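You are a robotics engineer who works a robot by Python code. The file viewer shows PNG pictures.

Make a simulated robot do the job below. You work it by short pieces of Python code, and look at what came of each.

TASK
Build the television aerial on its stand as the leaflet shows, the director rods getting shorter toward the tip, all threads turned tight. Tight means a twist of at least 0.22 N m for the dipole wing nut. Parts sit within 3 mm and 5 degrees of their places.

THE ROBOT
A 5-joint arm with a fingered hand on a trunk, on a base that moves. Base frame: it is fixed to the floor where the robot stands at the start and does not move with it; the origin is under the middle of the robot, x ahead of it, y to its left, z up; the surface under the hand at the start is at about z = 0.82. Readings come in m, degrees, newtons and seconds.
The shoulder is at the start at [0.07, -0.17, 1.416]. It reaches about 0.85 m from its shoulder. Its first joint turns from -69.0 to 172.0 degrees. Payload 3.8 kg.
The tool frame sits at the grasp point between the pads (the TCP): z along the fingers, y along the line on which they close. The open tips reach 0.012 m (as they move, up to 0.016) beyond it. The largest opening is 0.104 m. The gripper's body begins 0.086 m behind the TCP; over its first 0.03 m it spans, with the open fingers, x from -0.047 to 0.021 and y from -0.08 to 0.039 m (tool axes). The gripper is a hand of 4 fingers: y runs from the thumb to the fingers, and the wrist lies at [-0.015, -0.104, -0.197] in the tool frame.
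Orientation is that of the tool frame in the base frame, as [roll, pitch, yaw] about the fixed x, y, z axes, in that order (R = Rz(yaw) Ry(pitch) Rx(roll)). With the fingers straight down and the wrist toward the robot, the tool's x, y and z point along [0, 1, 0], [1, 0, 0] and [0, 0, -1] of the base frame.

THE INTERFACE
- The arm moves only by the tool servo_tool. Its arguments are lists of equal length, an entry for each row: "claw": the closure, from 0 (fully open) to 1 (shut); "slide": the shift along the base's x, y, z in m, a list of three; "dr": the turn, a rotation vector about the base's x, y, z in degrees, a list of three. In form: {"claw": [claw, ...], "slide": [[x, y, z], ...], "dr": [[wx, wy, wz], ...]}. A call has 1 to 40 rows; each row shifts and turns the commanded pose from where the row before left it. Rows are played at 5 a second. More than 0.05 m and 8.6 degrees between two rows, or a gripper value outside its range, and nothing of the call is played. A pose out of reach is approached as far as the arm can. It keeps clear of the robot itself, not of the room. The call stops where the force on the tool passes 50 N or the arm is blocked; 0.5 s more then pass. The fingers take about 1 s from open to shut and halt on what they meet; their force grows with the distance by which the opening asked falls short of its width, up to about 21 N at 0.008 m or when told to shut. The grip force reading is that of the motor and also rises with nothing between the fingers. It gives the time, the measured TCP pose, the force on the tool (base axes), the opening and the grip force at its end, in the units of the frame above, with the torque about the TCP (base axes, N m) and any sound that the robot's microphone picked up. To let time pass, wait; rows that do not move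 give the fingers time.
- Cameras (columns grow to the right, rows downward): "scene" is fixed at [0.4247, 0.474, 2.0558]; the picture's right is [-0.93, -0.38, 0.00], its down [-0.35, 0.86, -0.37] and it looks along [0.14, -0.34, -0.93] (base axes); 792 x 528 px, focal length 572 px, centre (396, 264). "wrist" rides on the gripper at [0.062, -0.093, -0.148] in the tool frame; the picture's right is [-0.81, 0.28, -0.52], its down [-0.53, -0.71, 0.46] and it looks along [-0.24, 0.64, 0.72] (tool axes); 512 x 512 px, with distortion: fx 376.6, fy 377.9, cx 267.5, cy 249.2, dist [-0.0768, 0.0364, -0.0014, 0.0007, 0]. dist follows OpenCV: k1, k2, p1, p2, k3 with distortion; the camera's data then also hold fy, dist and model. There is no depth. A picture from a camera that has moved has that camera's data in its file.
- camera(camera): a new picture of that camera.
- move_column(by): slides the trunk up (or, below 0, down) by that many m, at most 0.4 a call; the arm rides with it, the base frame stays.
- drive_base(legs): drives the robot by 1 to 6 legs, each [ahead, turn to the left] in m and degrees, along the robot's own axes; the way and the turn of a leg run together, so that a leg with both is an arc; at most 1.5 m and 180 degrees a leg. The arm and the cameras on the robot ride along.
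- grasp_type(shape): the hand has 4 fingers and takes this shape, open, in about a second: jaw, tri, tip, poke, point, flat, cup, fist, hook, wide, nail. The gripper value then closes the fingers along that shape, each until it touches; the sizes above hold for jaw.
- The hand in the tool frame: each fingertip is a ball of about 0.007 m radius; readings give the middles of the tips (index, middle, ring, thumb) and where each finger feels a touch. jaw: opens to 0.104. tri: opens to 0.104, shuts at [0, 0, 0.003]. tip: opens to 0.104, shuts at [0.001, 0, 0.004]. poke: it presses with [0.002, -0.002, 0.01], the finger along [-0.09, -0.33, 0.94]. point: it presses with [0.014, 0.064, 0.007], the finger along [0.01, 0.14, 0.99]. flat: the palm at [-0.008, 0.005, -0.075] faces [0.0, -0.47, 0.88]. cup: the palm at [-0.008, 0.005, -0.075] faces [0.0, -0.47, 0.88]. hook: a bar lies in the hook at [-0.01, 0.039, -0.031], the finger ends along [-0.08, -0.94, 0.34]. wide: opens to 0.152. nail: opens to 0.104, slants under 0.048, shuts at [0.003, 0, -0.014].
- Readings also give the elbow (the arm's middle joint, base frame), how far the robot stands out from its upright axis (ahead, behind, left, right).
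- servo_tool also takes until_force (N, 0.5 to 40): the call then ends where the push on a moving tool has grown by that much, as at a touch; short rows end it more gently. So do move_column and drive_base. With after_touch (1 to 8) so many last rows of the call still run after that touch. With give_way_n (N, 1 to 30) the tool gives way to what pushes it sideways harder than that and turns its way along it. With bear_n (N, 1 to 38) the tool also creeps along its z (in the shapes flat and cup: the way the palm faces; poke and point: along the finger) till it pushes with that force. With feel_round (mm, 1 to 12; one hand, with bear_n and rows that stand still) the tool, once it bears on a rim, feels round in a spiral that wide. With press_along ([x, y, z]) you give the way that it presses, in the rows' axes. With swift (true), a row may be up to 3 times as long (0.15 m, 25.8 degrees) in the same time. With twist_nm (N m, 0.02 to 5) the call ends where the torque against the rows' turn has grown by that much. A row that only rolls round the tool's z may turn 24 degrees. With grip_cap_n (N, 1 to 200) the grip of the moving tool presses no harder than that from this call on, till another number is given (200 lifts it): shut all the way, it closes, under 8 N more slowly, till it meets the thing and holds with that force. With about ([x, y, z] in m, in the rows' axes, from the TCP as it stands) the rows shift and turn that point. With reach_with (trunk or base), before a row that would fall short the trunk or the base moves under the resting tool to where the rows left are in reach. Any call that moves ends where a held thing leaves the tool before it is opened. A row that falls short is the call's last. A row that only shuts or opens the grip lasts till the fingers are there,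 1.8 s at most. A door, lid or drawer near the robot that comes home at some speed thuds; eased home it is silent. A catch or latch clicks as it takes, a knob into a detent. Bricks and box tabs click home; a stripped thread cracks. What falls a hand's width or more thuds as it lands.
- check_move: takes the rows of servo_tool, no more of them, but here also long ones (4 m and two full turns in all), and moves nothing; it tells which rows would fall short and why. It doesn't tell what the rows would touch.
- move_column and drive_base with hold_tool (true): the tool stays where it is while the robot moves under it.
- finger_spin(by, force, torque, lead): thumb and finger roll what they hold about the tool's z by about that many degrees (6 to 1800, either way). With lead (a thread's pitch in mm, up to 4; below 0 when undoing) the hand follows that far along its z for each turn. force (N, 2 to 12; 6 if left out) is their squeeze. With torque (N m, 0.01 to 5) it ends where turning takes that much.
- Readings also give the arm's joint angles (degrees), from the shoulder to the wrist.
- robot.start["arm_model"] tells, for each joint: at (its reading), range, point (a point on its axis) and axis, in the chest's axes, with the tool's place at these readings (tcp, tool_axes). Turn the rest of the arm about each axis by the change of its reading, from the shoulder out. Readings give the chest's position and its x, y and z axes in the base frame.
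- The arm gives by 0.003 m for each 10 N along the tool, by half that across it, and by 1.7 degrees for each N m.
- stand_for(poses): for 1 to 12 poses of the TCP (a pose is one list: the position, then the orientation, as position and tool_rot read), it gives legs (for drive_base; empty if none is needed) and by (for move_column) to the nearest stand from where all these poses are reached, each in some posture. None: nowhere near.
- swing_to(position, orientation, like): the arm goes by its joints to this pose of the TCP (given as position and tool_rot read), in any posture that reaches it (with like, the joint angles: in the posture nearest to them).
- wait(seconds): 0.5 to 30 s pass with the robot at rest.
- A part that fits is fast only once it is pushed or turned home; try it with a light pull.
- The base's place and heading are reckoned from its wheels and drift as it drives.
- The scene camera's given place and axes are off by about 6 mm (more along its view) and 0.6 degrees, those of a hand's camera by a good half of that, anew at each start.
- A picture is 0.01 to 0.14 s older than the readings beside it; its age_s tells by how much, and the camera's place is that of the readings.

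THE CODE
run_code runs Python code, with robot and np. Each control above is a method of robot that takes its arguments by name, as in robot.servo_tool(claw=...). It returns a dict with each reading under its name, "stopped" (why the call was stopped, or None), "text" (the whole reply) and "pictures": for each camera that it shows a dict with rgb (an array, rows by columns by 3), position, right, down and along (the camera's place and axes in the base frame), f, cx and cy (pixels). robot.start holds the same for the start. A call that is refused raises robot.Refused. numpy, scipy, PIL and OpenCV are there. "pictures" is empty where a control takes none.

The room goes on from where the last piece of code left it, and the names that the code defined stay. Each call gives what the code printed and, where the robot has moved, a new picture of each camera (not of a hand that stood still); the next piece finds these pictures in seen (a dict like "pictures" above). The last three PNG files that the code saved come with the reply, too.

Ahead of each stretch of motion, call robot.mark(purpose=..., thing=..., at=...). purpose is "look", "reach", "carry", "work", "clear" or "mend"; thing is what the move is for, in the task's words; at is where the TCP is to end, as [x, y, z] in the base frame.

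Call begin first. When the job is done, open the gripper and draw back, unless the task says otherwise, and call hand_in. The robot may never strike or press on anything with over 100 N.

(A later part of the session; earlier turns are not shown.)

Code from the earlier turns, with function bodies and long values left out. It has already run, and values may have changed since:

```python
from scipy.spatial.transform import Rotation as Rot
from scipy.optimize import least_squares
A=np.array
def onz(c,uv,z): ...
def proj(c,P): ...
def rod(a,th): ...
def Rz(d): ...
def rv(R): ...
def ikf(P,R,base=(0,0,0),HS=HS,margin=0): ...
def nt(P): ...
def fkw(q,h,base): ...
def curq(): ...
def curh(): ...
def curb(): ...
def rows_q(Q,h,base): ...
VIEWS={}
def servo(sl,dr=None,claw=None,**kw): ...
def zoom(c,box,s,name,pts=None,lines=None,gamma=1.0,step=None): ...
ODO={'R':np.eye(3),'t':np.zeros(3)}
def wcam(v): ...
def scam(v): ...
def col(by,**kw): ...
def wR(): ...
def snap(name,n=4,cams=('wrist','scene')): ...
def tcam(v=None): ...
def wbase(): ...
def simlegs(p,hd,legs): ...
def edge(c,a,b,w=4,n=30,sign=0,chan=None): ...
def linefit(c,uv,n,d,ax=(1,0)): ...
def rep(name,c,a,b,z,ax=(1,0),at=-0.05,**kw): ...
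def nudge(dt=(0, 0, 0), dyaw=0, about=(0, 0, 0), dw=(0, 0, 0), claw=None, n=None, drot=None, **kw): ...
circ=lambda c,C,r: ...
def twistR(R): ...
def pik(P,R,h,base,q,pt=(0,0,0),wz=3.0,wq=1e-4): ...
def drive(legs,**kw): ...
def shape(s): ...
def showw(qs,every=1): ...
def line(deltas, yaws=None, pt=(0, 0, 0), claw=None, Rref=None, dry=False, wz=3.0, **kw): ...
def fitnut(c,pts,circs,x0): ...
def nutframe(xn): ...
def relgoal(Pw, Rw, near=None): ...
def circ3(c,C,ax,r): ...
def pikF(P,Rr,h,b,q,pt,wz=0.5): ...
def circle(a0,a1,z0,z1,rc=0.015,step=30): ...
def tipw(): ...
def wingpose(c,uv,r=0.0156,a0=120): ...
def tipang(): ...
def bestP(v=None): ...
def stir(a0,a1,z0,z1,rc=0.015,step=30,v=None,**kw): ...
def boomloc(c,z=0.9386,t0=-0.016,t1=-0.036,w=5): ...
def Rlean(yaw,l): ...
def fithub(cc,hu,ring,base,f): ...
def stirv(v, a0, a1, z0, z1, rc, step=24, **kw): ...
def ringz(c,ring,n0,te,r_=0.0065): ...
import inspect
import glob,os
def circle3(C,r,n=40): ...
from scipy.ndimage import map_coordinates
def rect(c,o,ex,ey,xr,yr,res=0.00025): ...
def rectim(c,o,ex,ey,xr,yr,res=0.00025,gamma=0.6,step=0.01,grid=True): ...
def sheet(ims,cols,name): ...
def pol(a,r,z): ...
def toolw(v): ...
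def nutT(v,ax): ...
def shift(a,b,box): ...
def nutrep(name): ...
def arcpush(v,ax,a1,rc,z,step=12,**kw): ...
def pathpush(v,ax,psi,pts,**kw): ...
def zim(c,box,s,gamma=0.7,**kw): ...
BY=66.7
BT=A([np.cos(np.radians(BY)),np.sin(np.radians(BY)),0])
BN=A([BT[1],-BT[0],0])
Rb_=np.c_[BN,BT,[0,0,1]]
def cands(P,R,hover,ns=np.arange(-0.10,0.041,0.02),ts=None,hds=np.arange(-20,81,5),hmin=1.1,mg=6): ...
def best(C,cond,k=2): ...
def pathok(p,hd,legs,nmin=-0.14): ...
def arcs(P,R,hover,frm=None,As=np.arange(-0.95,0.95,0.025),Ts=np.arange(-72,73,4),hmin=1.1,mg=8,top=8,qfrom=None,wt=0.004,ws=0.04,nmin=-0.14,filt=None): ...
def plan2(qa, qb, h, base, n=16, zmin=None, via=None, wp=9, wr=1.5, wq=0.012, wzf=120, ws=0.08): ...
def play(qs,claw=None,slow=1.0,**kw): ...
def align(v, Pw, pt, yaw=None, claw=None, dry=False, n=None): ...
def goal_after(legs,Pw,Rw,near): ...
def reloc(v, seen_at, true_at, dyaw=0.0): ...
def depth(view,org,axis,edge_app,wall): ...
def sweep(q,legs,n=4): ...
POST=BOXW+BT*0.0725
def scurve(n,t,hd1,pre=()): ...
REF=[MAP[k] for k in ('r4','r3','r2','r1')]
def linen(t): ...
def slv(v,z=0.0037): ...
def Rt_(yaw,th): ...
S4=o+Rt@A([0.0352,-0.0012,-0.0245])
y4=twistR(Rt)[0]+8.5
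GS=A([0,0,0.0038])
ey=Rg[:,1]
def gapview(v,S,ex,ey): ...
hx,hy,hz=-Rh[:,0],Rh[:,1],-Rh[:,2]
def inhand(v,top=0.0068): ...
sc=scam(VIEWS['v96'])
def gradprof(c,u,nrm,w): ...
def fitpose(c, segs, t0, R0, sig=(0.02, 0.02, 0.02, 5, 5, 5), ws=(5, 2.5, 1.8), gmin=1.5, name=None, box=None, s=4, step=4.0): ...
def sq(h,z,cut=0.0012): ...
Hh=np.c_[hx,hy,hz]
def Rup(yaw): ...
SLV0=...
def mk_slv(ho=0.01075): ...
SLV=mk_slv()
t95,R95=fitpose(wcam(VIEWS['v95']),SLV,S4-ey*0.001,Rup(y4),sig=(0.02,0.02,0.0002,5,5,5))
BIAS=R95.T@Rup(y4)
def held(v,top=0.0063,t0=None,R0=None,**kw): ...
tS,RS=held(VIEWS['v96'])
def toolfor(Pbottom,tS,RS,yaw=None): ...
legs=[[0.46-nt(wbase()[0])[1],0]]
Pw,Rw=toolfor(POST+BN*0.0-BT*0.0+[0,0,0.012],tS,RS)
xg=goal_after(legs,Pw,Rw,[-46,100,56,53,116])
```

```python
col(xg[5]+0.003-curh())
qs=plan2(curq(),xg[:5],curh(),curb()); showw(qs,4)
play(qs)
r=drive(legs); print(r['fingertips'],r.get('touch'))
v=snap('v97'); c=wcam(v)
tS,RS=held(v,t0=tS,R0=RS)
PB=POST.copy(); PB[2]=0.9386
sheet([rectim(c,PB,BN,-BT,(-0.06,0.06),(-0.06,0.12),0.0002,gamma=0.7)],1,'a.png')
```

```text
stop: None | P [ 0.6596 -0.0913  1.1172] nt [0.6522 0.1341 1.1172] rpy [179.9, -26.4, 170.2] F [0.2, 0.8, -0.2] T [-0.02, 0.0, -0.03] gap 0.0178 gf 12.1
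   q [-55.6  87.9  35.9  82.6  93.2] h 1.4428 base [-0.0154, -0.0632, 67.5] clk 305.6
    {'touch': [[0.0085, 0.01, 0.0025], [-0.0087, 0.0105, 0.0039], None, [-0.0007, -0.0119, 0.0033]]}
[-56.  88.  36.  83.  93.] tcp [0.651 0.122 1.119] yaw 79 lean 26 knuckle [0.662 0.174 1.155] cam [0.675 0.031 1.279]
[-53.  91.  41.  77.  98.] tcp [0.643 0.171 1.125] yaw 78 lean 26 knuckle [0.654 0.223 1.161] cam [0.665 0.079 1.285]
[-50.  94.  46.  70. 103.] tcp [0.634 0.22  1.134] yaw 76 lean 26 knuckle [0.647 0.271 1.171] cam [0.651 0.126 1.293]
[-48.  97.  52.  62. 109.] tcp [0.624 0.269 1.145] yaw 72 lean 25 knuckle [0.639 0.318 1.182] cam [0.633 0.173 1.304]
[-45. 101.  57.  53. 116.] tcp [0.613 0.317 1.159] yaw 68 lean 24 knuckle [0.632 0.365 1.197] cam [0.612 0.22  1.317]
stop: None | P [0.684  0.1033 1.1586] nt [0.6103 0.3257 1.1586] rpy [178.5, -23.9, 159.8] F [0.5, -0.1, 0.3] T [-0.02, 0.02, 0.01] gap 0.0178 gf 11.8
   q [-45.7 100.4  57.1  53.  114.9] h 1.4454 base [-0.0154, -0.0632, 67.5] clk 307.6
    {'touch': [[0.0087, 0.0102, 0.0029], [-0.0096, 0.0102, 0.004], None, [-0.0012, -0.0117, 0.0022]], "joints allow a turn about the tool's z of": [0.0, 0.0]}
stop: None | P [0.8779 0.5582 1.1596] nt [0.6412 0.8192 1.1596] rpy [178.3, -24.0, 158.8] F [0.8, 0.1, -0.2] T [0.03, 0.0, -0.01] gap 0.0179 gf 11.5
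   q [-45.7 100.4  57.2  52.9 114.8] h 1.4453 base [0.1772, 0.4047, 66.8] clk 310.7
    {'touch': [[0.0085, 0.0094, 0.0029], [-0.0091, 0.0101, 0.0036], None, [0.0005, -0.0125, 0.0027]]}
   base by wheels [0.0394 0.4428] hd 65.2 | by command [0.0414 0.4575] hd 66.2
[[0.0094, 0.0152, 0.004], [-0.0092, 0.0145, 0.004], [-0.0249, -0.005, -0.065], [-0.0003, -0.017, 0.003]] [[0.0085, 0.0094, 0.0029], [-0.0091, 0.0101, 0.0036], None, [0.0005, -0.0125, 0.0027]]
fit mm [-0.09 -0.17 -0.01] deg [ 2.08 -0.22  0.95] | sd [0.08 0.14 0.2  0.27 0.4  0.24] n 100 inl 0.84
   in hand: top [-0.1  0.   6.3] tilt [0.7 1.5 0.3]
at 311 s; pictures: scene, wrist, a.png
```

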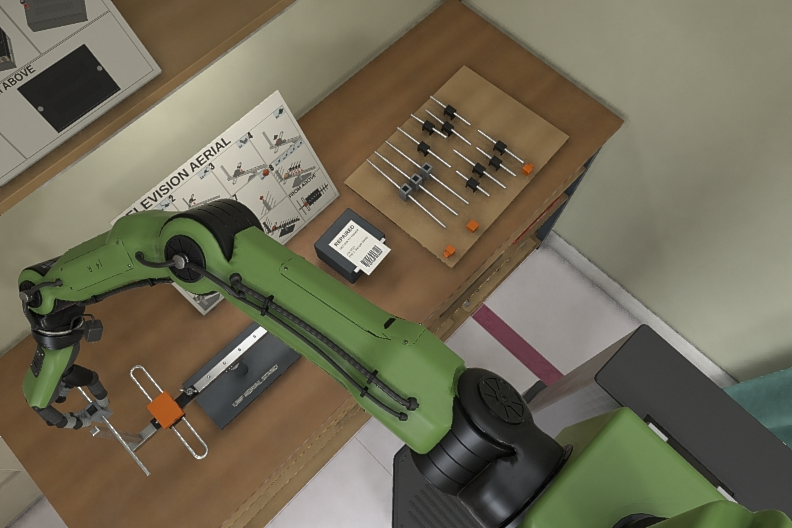

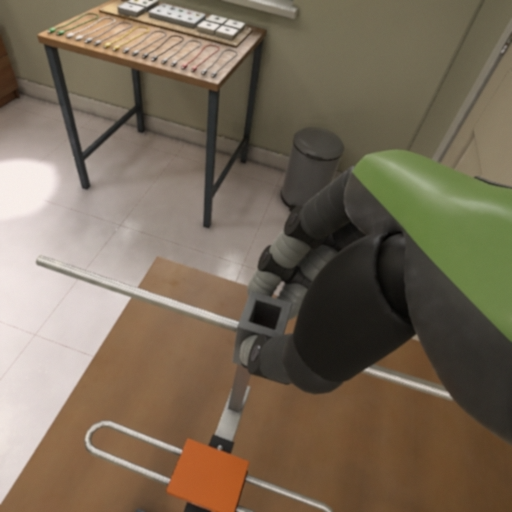

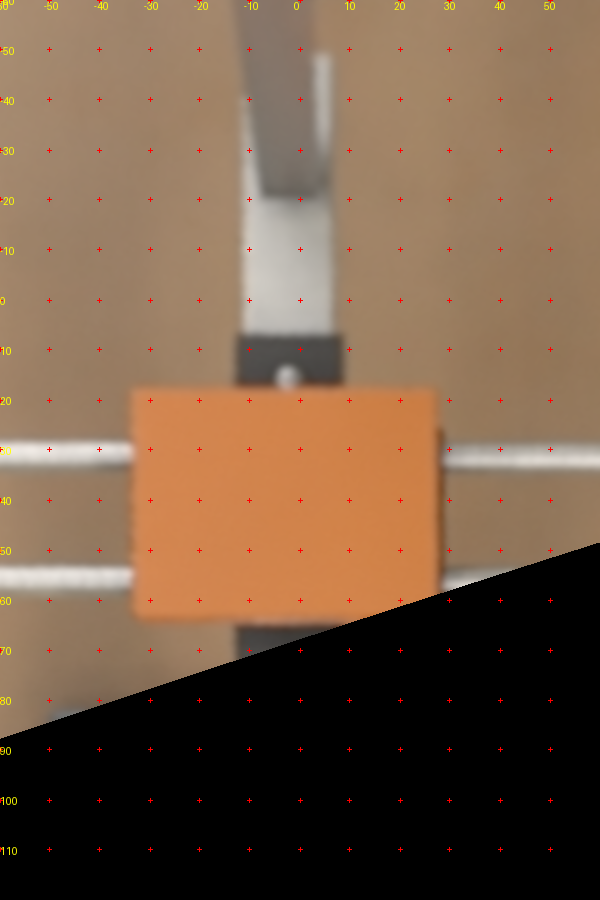

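```python
def postsegs(c,z0=0.003,z1=0.12):
    cp=(c['position']-PB)@Rb_; ang=lambda p:np.arctan2(p[0]-cp[0],p[1]-cp[1]); C=sorted([(x,y) for x in (-.006,.006) for y in (-.006,.006)],key=ang)
    return [((x,y,z0),(x,y,z1)) for x,y in (C[0],C[-1])]
AER=[((s_*0.009,-0.032,0),(s_*0.009,-0.010,0)) for s_ in (1,-1)]+[((-0.0045,-0.006,0),(0.0045,-0.006,0)),((-0.008,-0.0335,0.004),(0.008,-0.0335,0.004))]
LIDS=[((-0.026,-0.0725+0.0208,0.0275),(0.026,-0.0725+0.0208,0.0275))]+[((s_*0.0278,-0.091,0.0275),(s_*0.0278,-0.054,0.0275)) for s_ in (1,-1)]
t_,R_=fitpose(c,AER+LIDS+postsegs(c,z1=0.10),PB-BN*0.002+BT*0.0263,Rup(BY-0.6),sig=(0.02,0.02,0.0007,0.1,0.1,3),ws=(3,2,1.5),name='a.png',s=6,step=2.5)
reloc(v,t_,PB,np.degrees(rv(R_@Rup(BY).T))[2])
def over(v,Pbottom,tS,RS,hold_z=True,n=None):
    # arm move that stands the held thing upright with its bottom over Pbottom; returns the descent left
    o,Rt=toolw(v); Pw,Rw=toolfor(Pbottom,tS,RS); print('shift',((Pw-o)@Rb_).round(4),'turn',(np.degrees(rv(Rw@Rt.T))@Rb_).round(1))
    b=curb(); h=curh(); q=curq(); p,R,_=fkw(q,h,b); Rn=ODO['R'].T@Rw@Rt.T@ODO['R']@R; P=p+ODO['R'].T@(Pw-o)
    x=min(ikf(P,Rn,b,HS=np.arange(h-0.25,h+0.25,0.002)),key=lambda z:np.abs(z[:5]-q).max()); print('h goal',x[5],'rise of the hand',P[2]+h-x[5]-p[2])
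    return x
x=over(v,POST,tS,RS)
```

```text
fit mm [-0.55 -0.59 -0.51] deg [-3.31 -0.04  0.83] | sd [0.13 0.32 0.88 0.41 0.11 0.11] n 94 inl 1.00
base now [0.0407 0.4342] 66.02
shift [-0.0055  0.0287 -0.013 ] turn [-2.1  0.5 -0.9]
h goal 1.394774053327042 rise of the hand 0.03752604273855087
at 311 s; pictures: a.png
```

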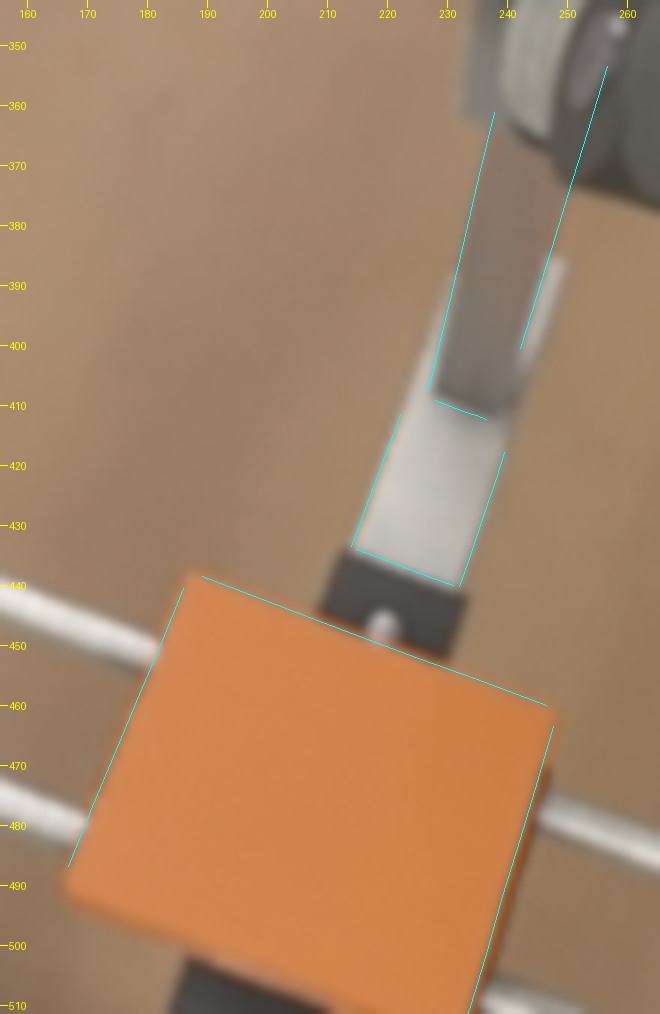

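```python
src=inspect.getsource(fitpose)
src=src.replace("S=least_squares(f,x,loss='cauchy',f_scale=0.5,x_scale=[1e-3]*3+[1]*3); x=S.x",
"""g=lambda x:(lambda r_:np.r_[np.sign(r_[:-6])*0.5*np.sqrt(np.log1p((r_[:-6]/0.5)**2)),r_[-6:]])(f(x))
        S=least_squares(g,x,x_scale=[1e-3]*3+[1]*3,diff_step=None); x=S.x""")
exec(src); FITSRC=src
drive([[0.027,0]])
v=snap('v98'); c=wcam(v)
tS,RS=held(v,t0=tS,R0=RS)
sheet([rectim(c,PB,BN,-BT,(-0.06,0.06),(-0.06,0.06),0.0002,gamma=0.7),rectim(tcam(v),tS+RS@A([0,-0.01075,0]),RS[:,0],-RS[:,2],(-0.03,0.03),(-0.01,0.05),0.0001,gamma=0.6)],2,'b.png')
t_,R_=fitpose(c,AER+LIDS+postsegs(c,z1=0.08),PB,Rup(BY),sig=(0.02,0.02,0.0007,0.1,0.1,3),ws=(5,2.5,1.5),name='a.png',s=6,step=2.5)
```

```text
stop: None | P [0.8895 0.5861 1.1584] nt [0.6428 0.8494 1.1584] rpy [178.5, -24.0, 158.7] F [0.8, -0.9, -0.2] T [-0.01, -0.02, 0.02] gap 0.0179 gf 12.0
   q [-45.7 100.4  57.2  52.8 114.8] h 1.4452 base [0.1864, 0.4286, 66.7] clk 312.1
    {'touch': [[0.0087, 0.0099, 0.0034], [-0.0086, 0.01, 0.0039], None, [-0.0005, -0.0121, 0.0026]]}
   base by wheels [0.0427 0.4632] hd 66.0 | by command [0.0428 0.4611] hd 66.0
fit mm [ 0.   -0.02 -0.01] deg [-0.12 -0.23 -0.2 ] | sd [0.07 0.13 0.19 0.22 0.37 0.21] n 100 inl 0.82
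   in hand: top [-0.1 -0.   6.3] tilt [0.6 1.3 0.1]
fit mm [-0.37 -1.76 -0.46] deg [-0.06  0.04 -0.3 ] | sd [0.1  0.14 0.66 0.1  0.09 0.15] n 74 inl 1.00
at 312 s; pictures: scene, wrist, b.png, a.png
```

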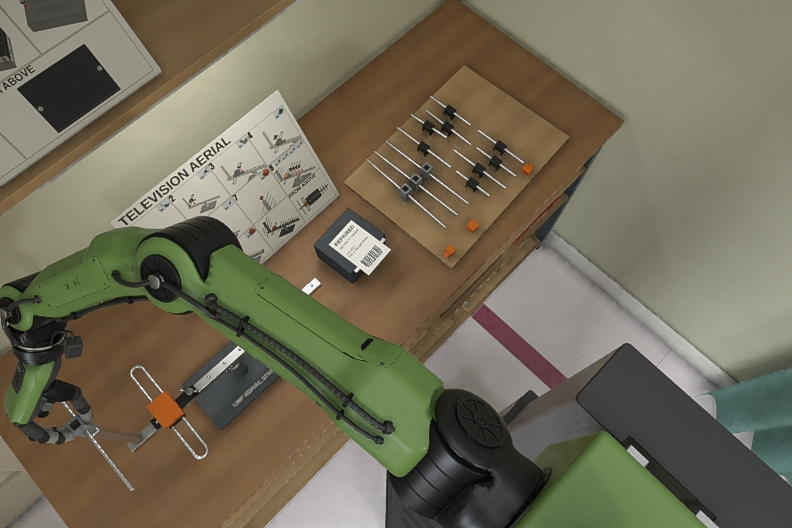

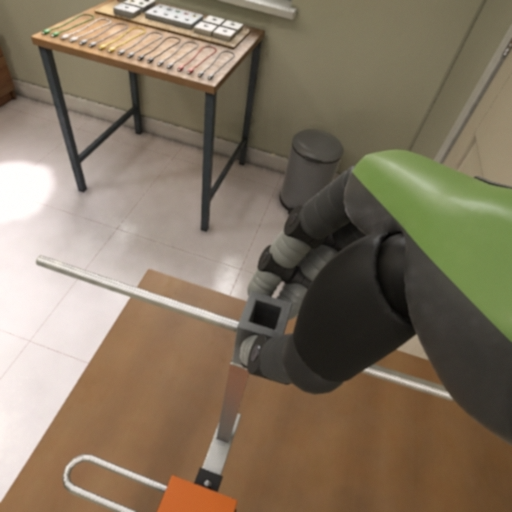

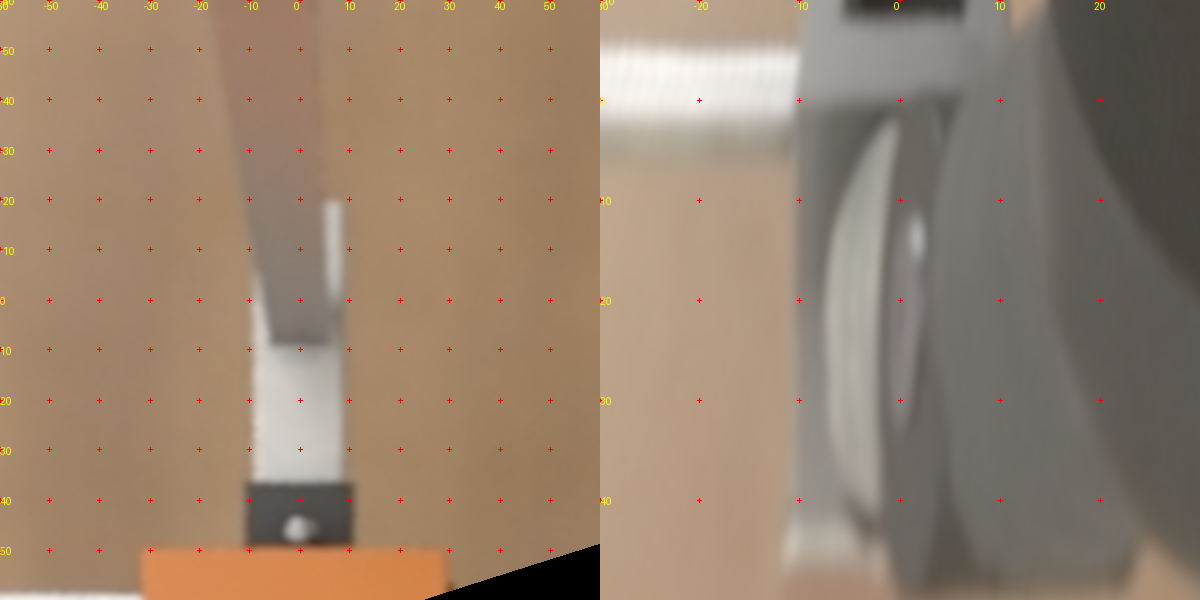

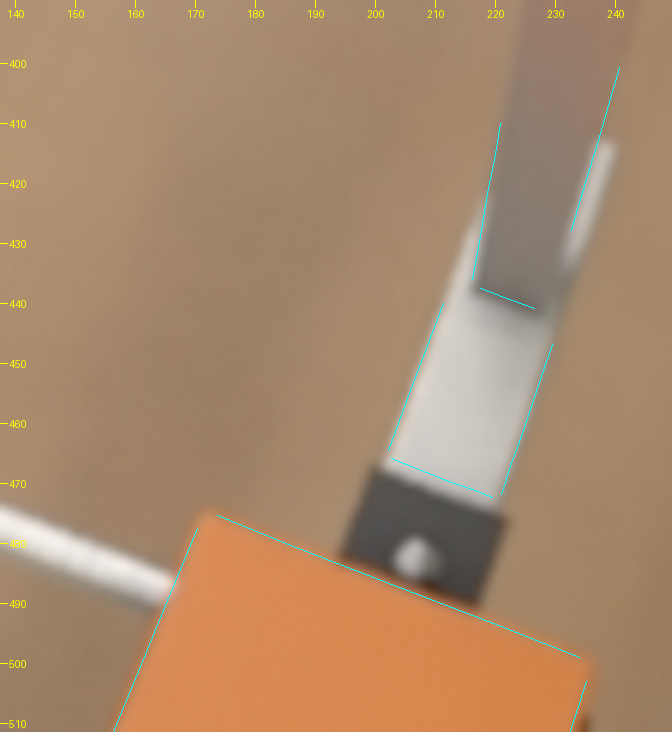

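```python
AER[3]=((-0.008,-0.0345,0.004),(0.008,-0.0345,0.004))
o,Rt=toolw(v); bot=o+Rt@(tS+RS@A([0,0,-0.04])); print('sleeve bottom rel post top',((bot-POST)@Rb_).round(4),'tilt',(np.degrees(rv(Rt@RS@Rup(BY).T))@Rb_).round(1))
c95=wcam(VIEWS['v95']); ex4,ey4=Rup(y4)[:,0],Rup(y4)[:,1]
sheet([rectim(c,bot,BN,-BT,(-0.02,0.02),(-0.01,0.03),0.00006,gamma=0.6,step=0.005),rectim(c,POST+[0,0,-0.0013],BN,-BT,(-0.02,0.02),(-0.01,0.03),0.00006,gamma=0.6,step=0.005),
       rectim(c95,t95+[0,0,-0.04],ex4,-ey4,(-0.02,0.02),(-0.01,0.03),0.00006,gamma=0.6,step=0.005)],3,'a.png')
```

```text
sleeve bottom rel post top [ 0.0059 -0.0006  0.0111] tilt [ 1.9 -0.7  0.8]
at 312 s; pictures: none, as the robot has not moved
```

```python
ims=[rectim(c,bot,BN,-BT,(-0.02,0.02),(-0.01,0.03),0.00006,gamma=0.6,step=0.005),rectim(c,POST+[0,0,-0.0013],BN,-BT,(-0.02,0.02),(-0.01,0.03),0.00006,gamma=0.6,step=0.005),
       rectim(c95,t95+[0,0,-0.04],ex4,-ey4,(-0.02,0.02),(-0.01,0.03),0.00006,gamma=0.6,step=0.005)]
sheet(ims,3,'c.png'); print([i.size for i in ims], os.getcwd(), os.listdir('.'))
```

```text
[(667, 667), (667, 667), (667, 667)] /workdir/runs/start0 ['now.json', '.link', '.new', 'a.png', '.mark', 'c.png', '.shown', 'printed.txt', 'pics', 'b.png']
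at 312 s; pictures: none, as the robot has not moved
```

View /workdir/runs/start0/c.png

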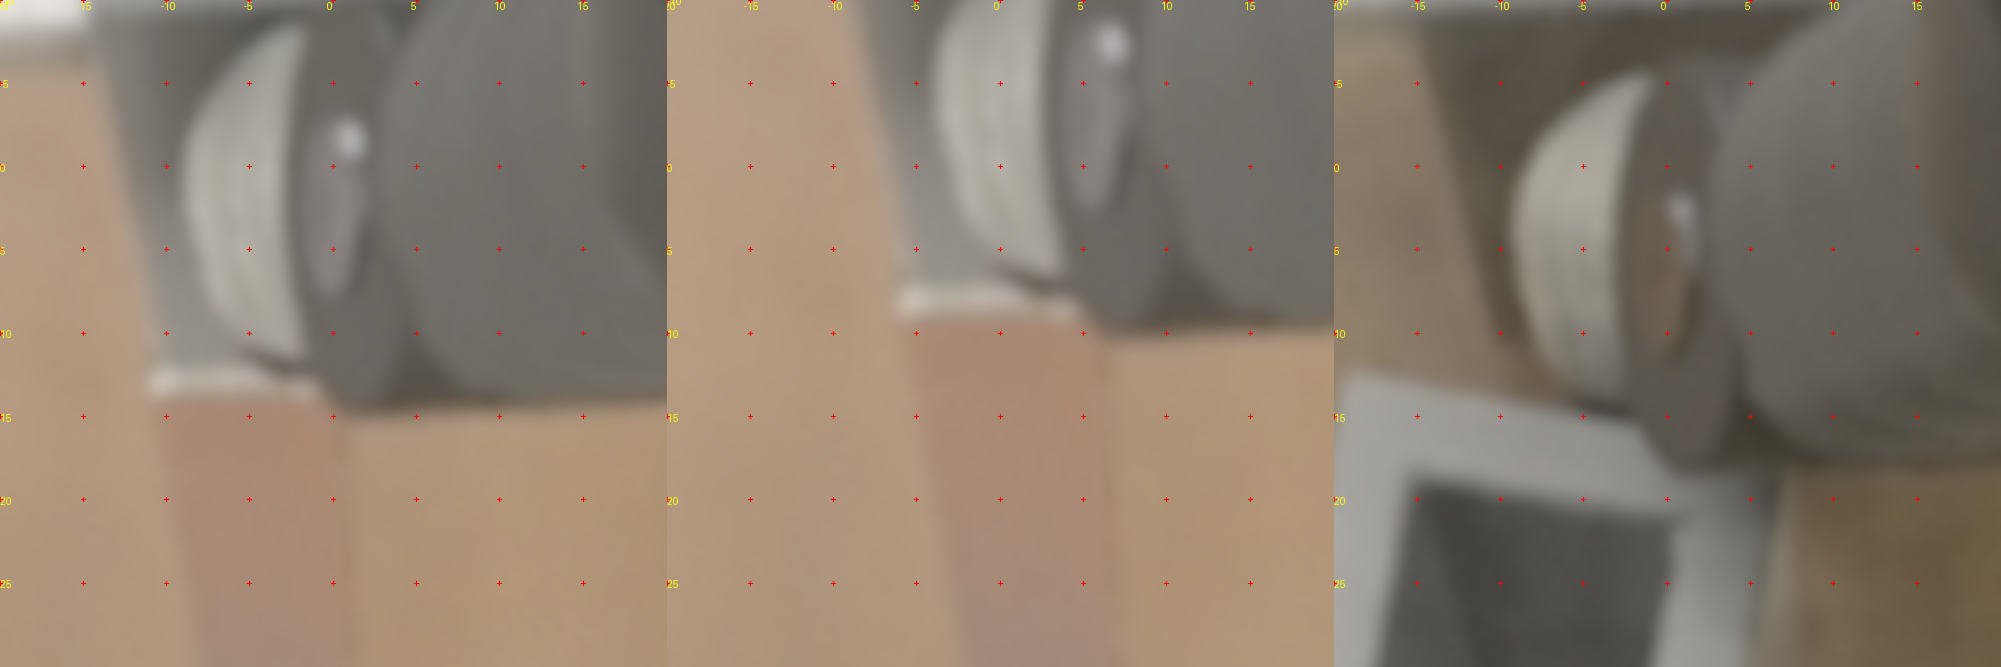

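```python
RS=RS@rod(A([1.,0,0]),np.radians(-1.7))
reloc(v,PB-BN*0.0002-BT*0.0028,PB,-0.3)
def goto(x,claw=None,n=None):
    b=curb(); h=curh(); q=curq(); n=n or max(2,int(np.ceil(np.linalg.norm(fkw(x[:5],h,b)[0]-fkw(q,h,b)[0])/0.012)))
    sl,dr=rows_q(A([q+(x[:5]-q)*s for s in np.linspace(0,1,n+1)]),h,b); servo(sl,dr,claw); return x[5]-h
x=over(v,POST,tS,RS)
dz=goto(x); print(dz)
v=snap('v99'); c=wcam(v); o,Rt=toolw(v); bot=o+Rt@(tS+RS@A([0,0,-0.04])); print('sleeve bottom rel post top',((bot-POST)@Rb_).round(4),'tilt',(np.degrees(rv(Rt@RS@Rup(BY).T))@Rb_).round(1))
t_,R_=fitpose(c,AER+postsegs(c,z1=0.12),PB,Rup(BY),sig=(0.02,0.02,0.0005,0.1,0.1,1),ws=(3,2,1.5),step=2.5)
sheet([rectim(c,bot,BN,-BT,(-0.02,0.02),(-0.01,0.03),0.00008,gamma=0.6,step=0.005),rectim(c,PB,BN,-BT,(-0.02,0.02),(-0.025,0.04),0.00008,gamma=0.6,step=0.005)],2,'a.png')
```

```text
base now [0.0451 0.4607] 66.32
shift [-0.0057 -0.0009 -0.0111] turn [-0.2  0.7 -1.1]
h goal 1.4428500761213632 rise of the hand -0.008772580058149959
stop: None | P [0.8834 0.5865 1.1496] nt [0.637  0.8477 1.1496] rpy [178.7, -24.7, 157.6] F [0.1, -0.1, 0.2] T [0.0, -0.03, -0.01] gap 0.0179 gf 12.5
   q [-45.7  99.6  58.9  51.1 115.4] h 1.4451 base [0.1864, 0.4285, 66.7] clk 313.0
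    {'touch': [[0.0091, 0.0102, 0.0025], [-0.0093, 0.0103, 0.0037], None, [-0.0003, -0.0119, 0.0035]], "joints allow a turn about the tool's z of": [0.0, 0.0]}
-0.0023499238786368615
sleeve bottom rel post top [ 0.0005 -0.0013  0.0032] tilt [ 0.1 -0.   0.1]
fit mm [ 1.11  2.15 -0.21] deg [-0.01  0.03  0.04] | sd [0.11 0.17 0.5  0.1  0.07 0.35] n 58 inl 1.00
at 313 s; pictures: scene, wrist, a.png
```

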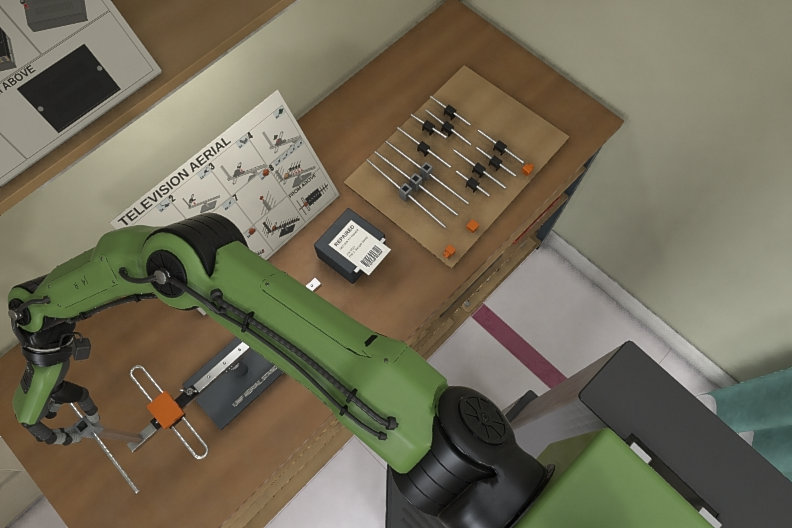

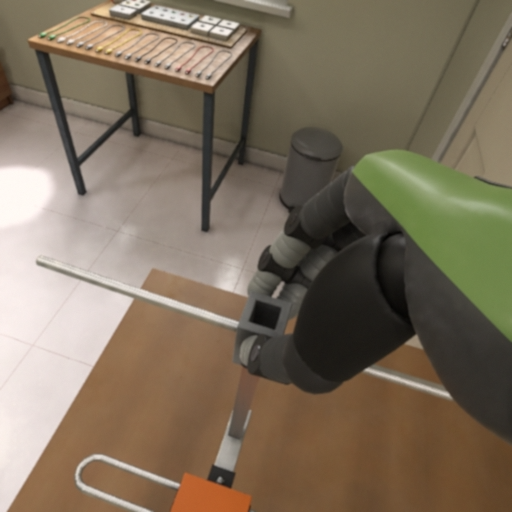

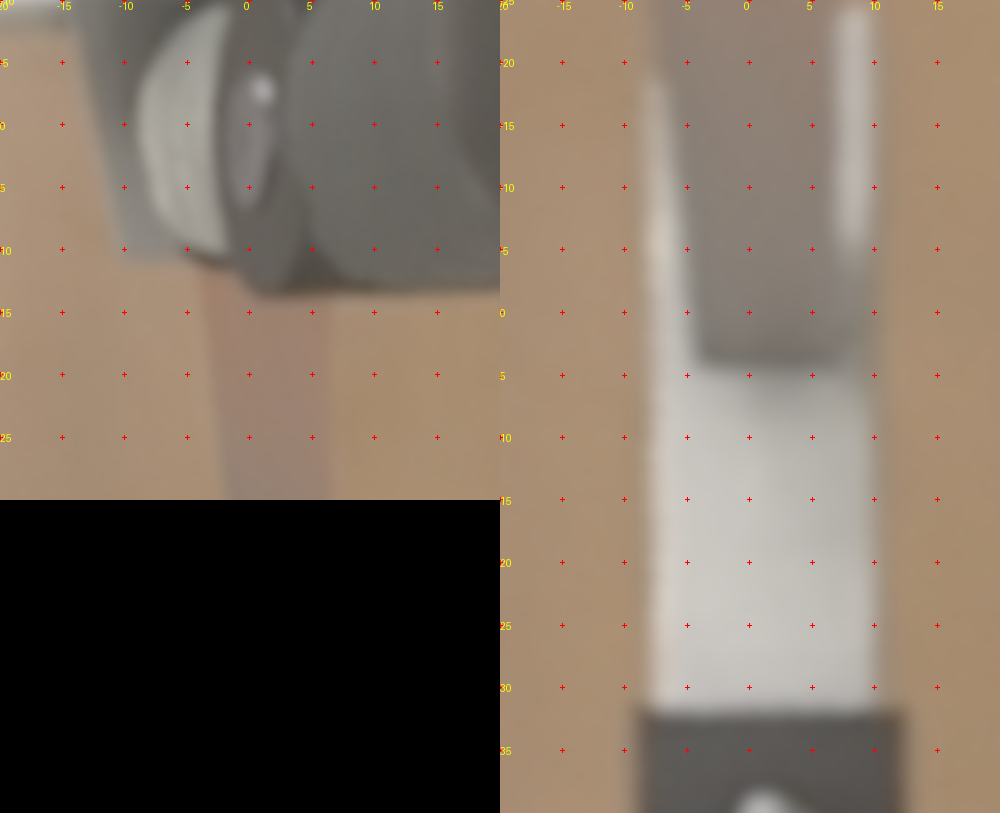

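```python
def postrel(name,tS,RS,z1=0.12,zb=0.0,show=True):
    v=snap(name); c=wcam(v); o,Rt=toolw(v); bot=o+Rt@(tS+RS@A([0,0,-0.04]))
    t_,R_=fitpose(c,AER+postsegs(c,z1=z1),PB,Rup(BY),sig=(0.02,0.02,0.0003,0.05,0.05,1),ws=(4,2,1.5),step=2.5)
    d=(bot-t_-[0,0,POST[2]-PB[2]])@Rb_; print('sleeve bottom rel post top',(d*1000).round(1),'tilt',(np.degrees(rv(Rt@RS@R_.T))@Rb_).round(1))
    if show: sheet([rectim(c,bot,BN,-BT,(-0.02,0.02),(-0.025,0.04),0.00008,gamma=0.6,step=0.005),rectim(c,t_,BN,-BT,(-0.02,0.02),(-0.025,0.04),0.00008,gamma=0.6,step=0.005)],2,'a.png')
    return v,d
rise=nudge(dw=BN*0.0007+BT*0.003,n=1); print(rise)
v,d=postrel('v100',tS,RS)
```

```text
stop: None | P [0.8842 0.5893 1.1541] nt [0.6368 0.8507 1.1541] rpy [178.6, -24.6, 157.6] F [0.3, -0.5, -0.3] T [-0.06, 0.02, 0.03] gap 0.0179 gf 12.1
   q [-45.5 100.1  58.6  51.3 115.9] h 1.4451 base [0.1864, 0.4285, 66.7] clk 313.6
    {'touch': [[0.0087, 0.0106, 0.0035], [-0.0091, 0.0099, 0.0041], None, [-0.0005, -0.0119, 0.0028]], "joints allow a turn about the tool's z of": [0.0, 0.0]}
0.004849876438803857
fit mm [ 0.61  1.81 -0.08] deg [-0.    0.   -0.37] | sd [0.12 0.15 0.3  0.05 0.05 0.46] n 57 inl 1.00
sleeve bottom rel post top [-0.5  0.1  7.6] tilt [ 0.1 -0.1  0.4]
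at 314 s; pictures: scene, wrist, a.png
```

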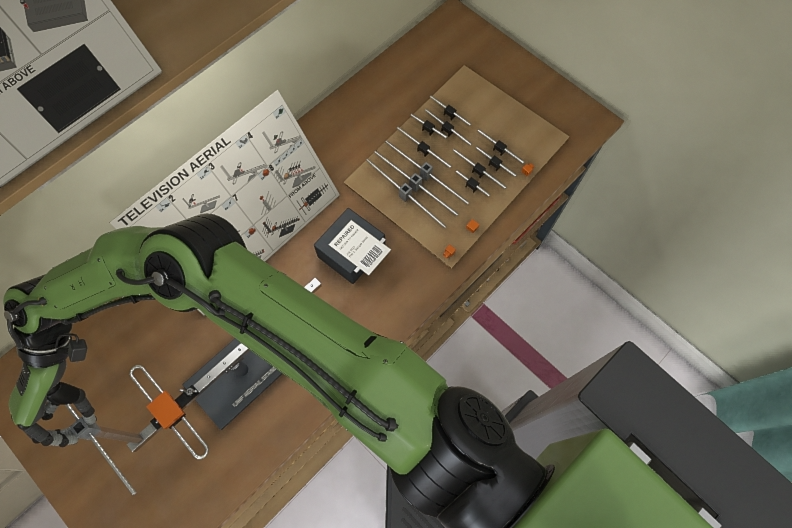

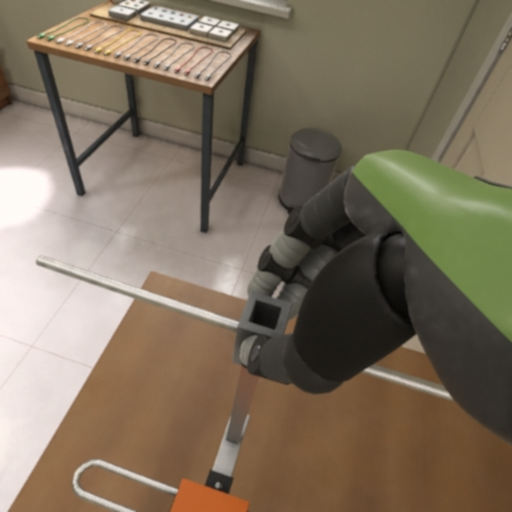

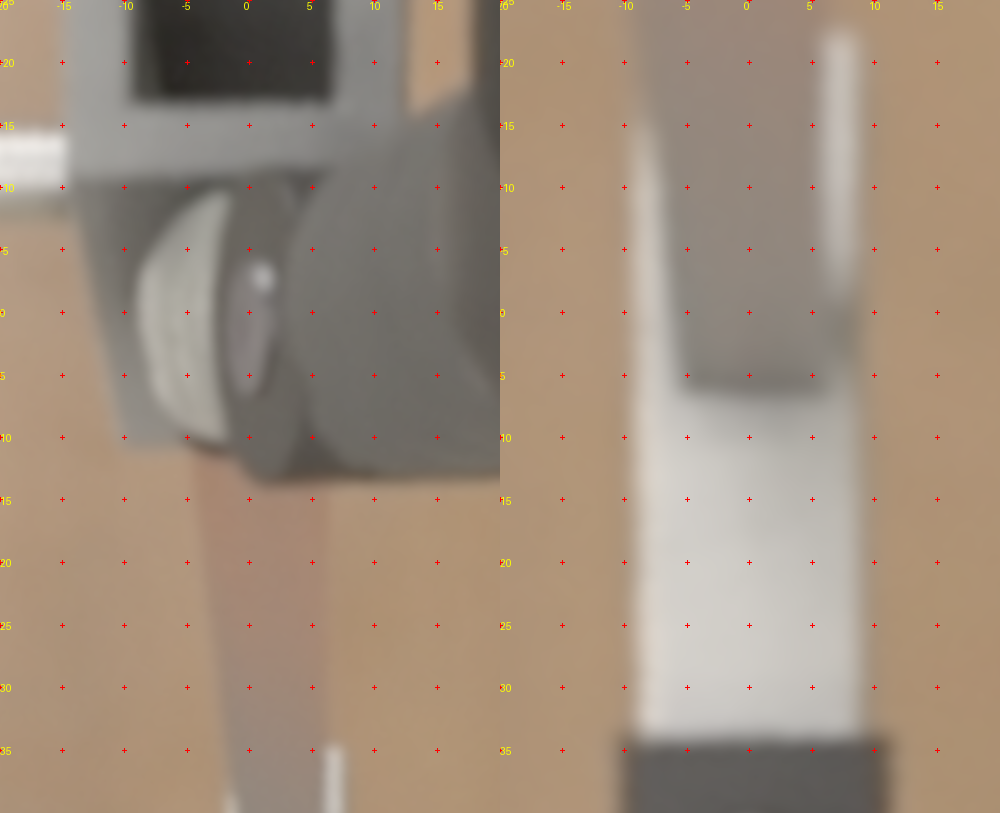

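```python
r=col(-0.062,until_force=3); print(r.get('touch'))
v=snap('v101'); t2,R2=held(v,t0=tS,R0=RS)
zoom(v['wrist'],(190,230,350,420),5,'a.png',gamma=0.7)
```

```text
stop: None | P [0.8861 0.5893 1.0912] nt [0.6386 0.8513 1.0912] rpy [178.6, -24.7, 157.6] F [-1.0, -0.2, -1.5] T [0.0, 0.0, 0.02] gap 0.0179 gf 12.1
   q [-45.5 100.1  58.5  51.5 115.9] h 1.3815 base [0.1864, 0.4285, 66.7] clk 317.9
    {'touch': [[0.0094, 0.0096, 0.003], [-0.0087, 0.0104, 0.0043], None, [0.0, -0.0122, 0.0026]]}
[[0.0094, 0.0096, 0.003], [-0.0087, 0.0104, 0.0043], None, [0.0, -0.0122, 0.0026]]
fit mm [-0.08 -0.29 -0.08] deg [ 0.87  0.22 -0.41] | sd [0.08 0.14 0.2  0.23 0.39 0.22] n 98 inl 0.86
   in hand: top [-0.2 -0.3  6.2] tilt [-0.3  1.5 -0.3]
at 318 s; pictures: scene, wrist, a.png
```

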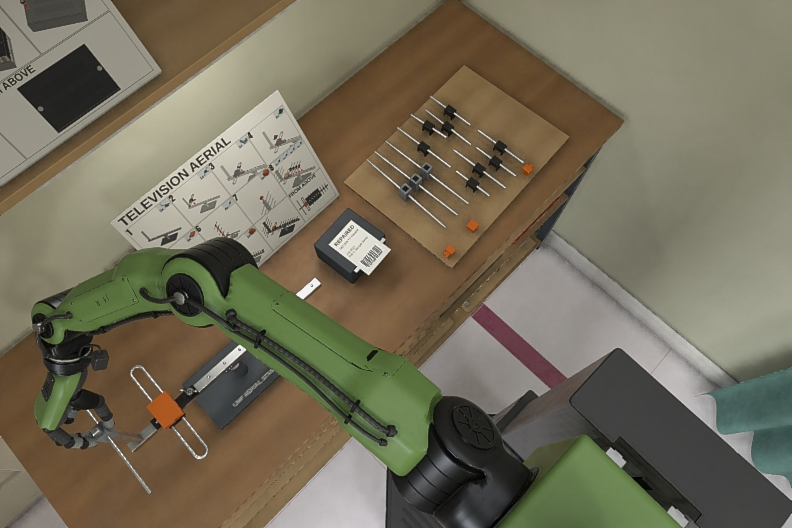

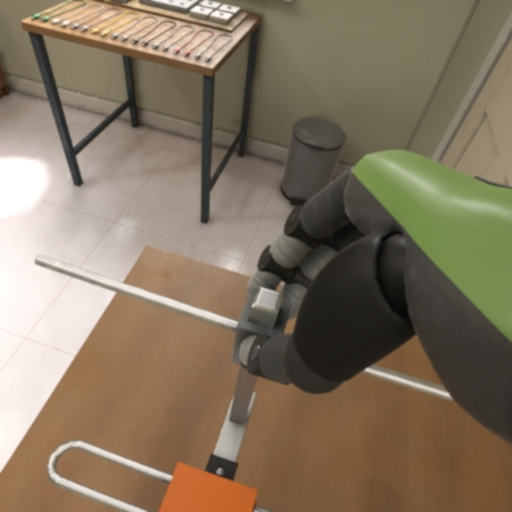

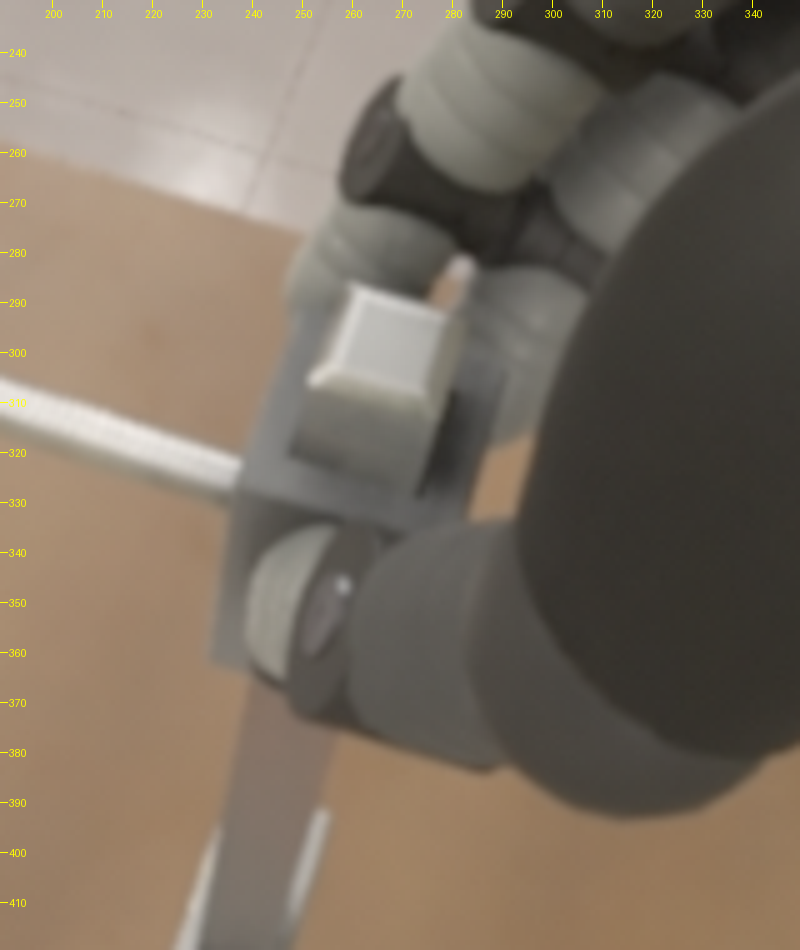

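```python
r=col(-0.121,until_force=4); print(r.get('touch'),r.get('heard'))
v=snap('v102'); o,Rt=toolw(v); print('bottom above boom',(o+Rt@(tS+RS@A([0,0,-0.04]))-PB)@Rb_)
print(shift(VIEWS['v82']['scene'],v['scene'],(150,395,185,428)))
```

```text
stop: None | P [0.8846 0.5873 0.9723] nt [0.6378 0.8489 0.9723] rpy [178.6, -24.6, 157.6] F [0.0, 0.7, 1.8] T [0.02, 0.02, -0.01] gap 0.0183 gf 12.3
   q [-45.5 100.1  58.6  51.4 115.9] h 1.2617 base [0.1864, 0.4285, 66.7] clk 326.1
    {'touch': [[0.0086, 0.0105, 0.0043], [-0.008, 0.0101, 0.0024], None, [0.0001, -0.0117, 0.0022]]}
[[0.0086, 0.0105, 0.0043], [-0.008, 0.0101, 0.0024], None, [0.0001, -0.0117, 0.0022]] None
bottom above boom [ 0.0002  0.0018 -0.0035]
Traceback (most recent call last):
  File "code190", line 3, in <module>
    print(shift(VIEWS['v82']['scene'],v['scene'],(150,395,185,428)))
          ~~~~~^^^^^^^^^^^^^^^^^^^^^^^^^^^^^^^^^^^^^^^^^^^^^^^^^^^^
  File "code116", line 13, in shift
    M=np.eye(2,3,dtype=np.float32); cv2.findTransformECC(A_,B_,M,cv2.MOTION_TRANSLATION); return M[:,2]
                                    ~~~~~~~~~~~~~~~~~~~~^^^^^^^^^^^^^^^^^^^^^^^^^^^^^^^^
cv2.error: OpenCV(4.12.0) /io/opencv/modules/video/src/ecc.cpp:589: error: (-7:Iterations do not converge) The algorithm stopped before its convergence. The correlation is going to be minimized. Images may be uncorrelated or non-overlapped in function 'findTransformECC'
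at 326 s; pictures: scene, wrist
```

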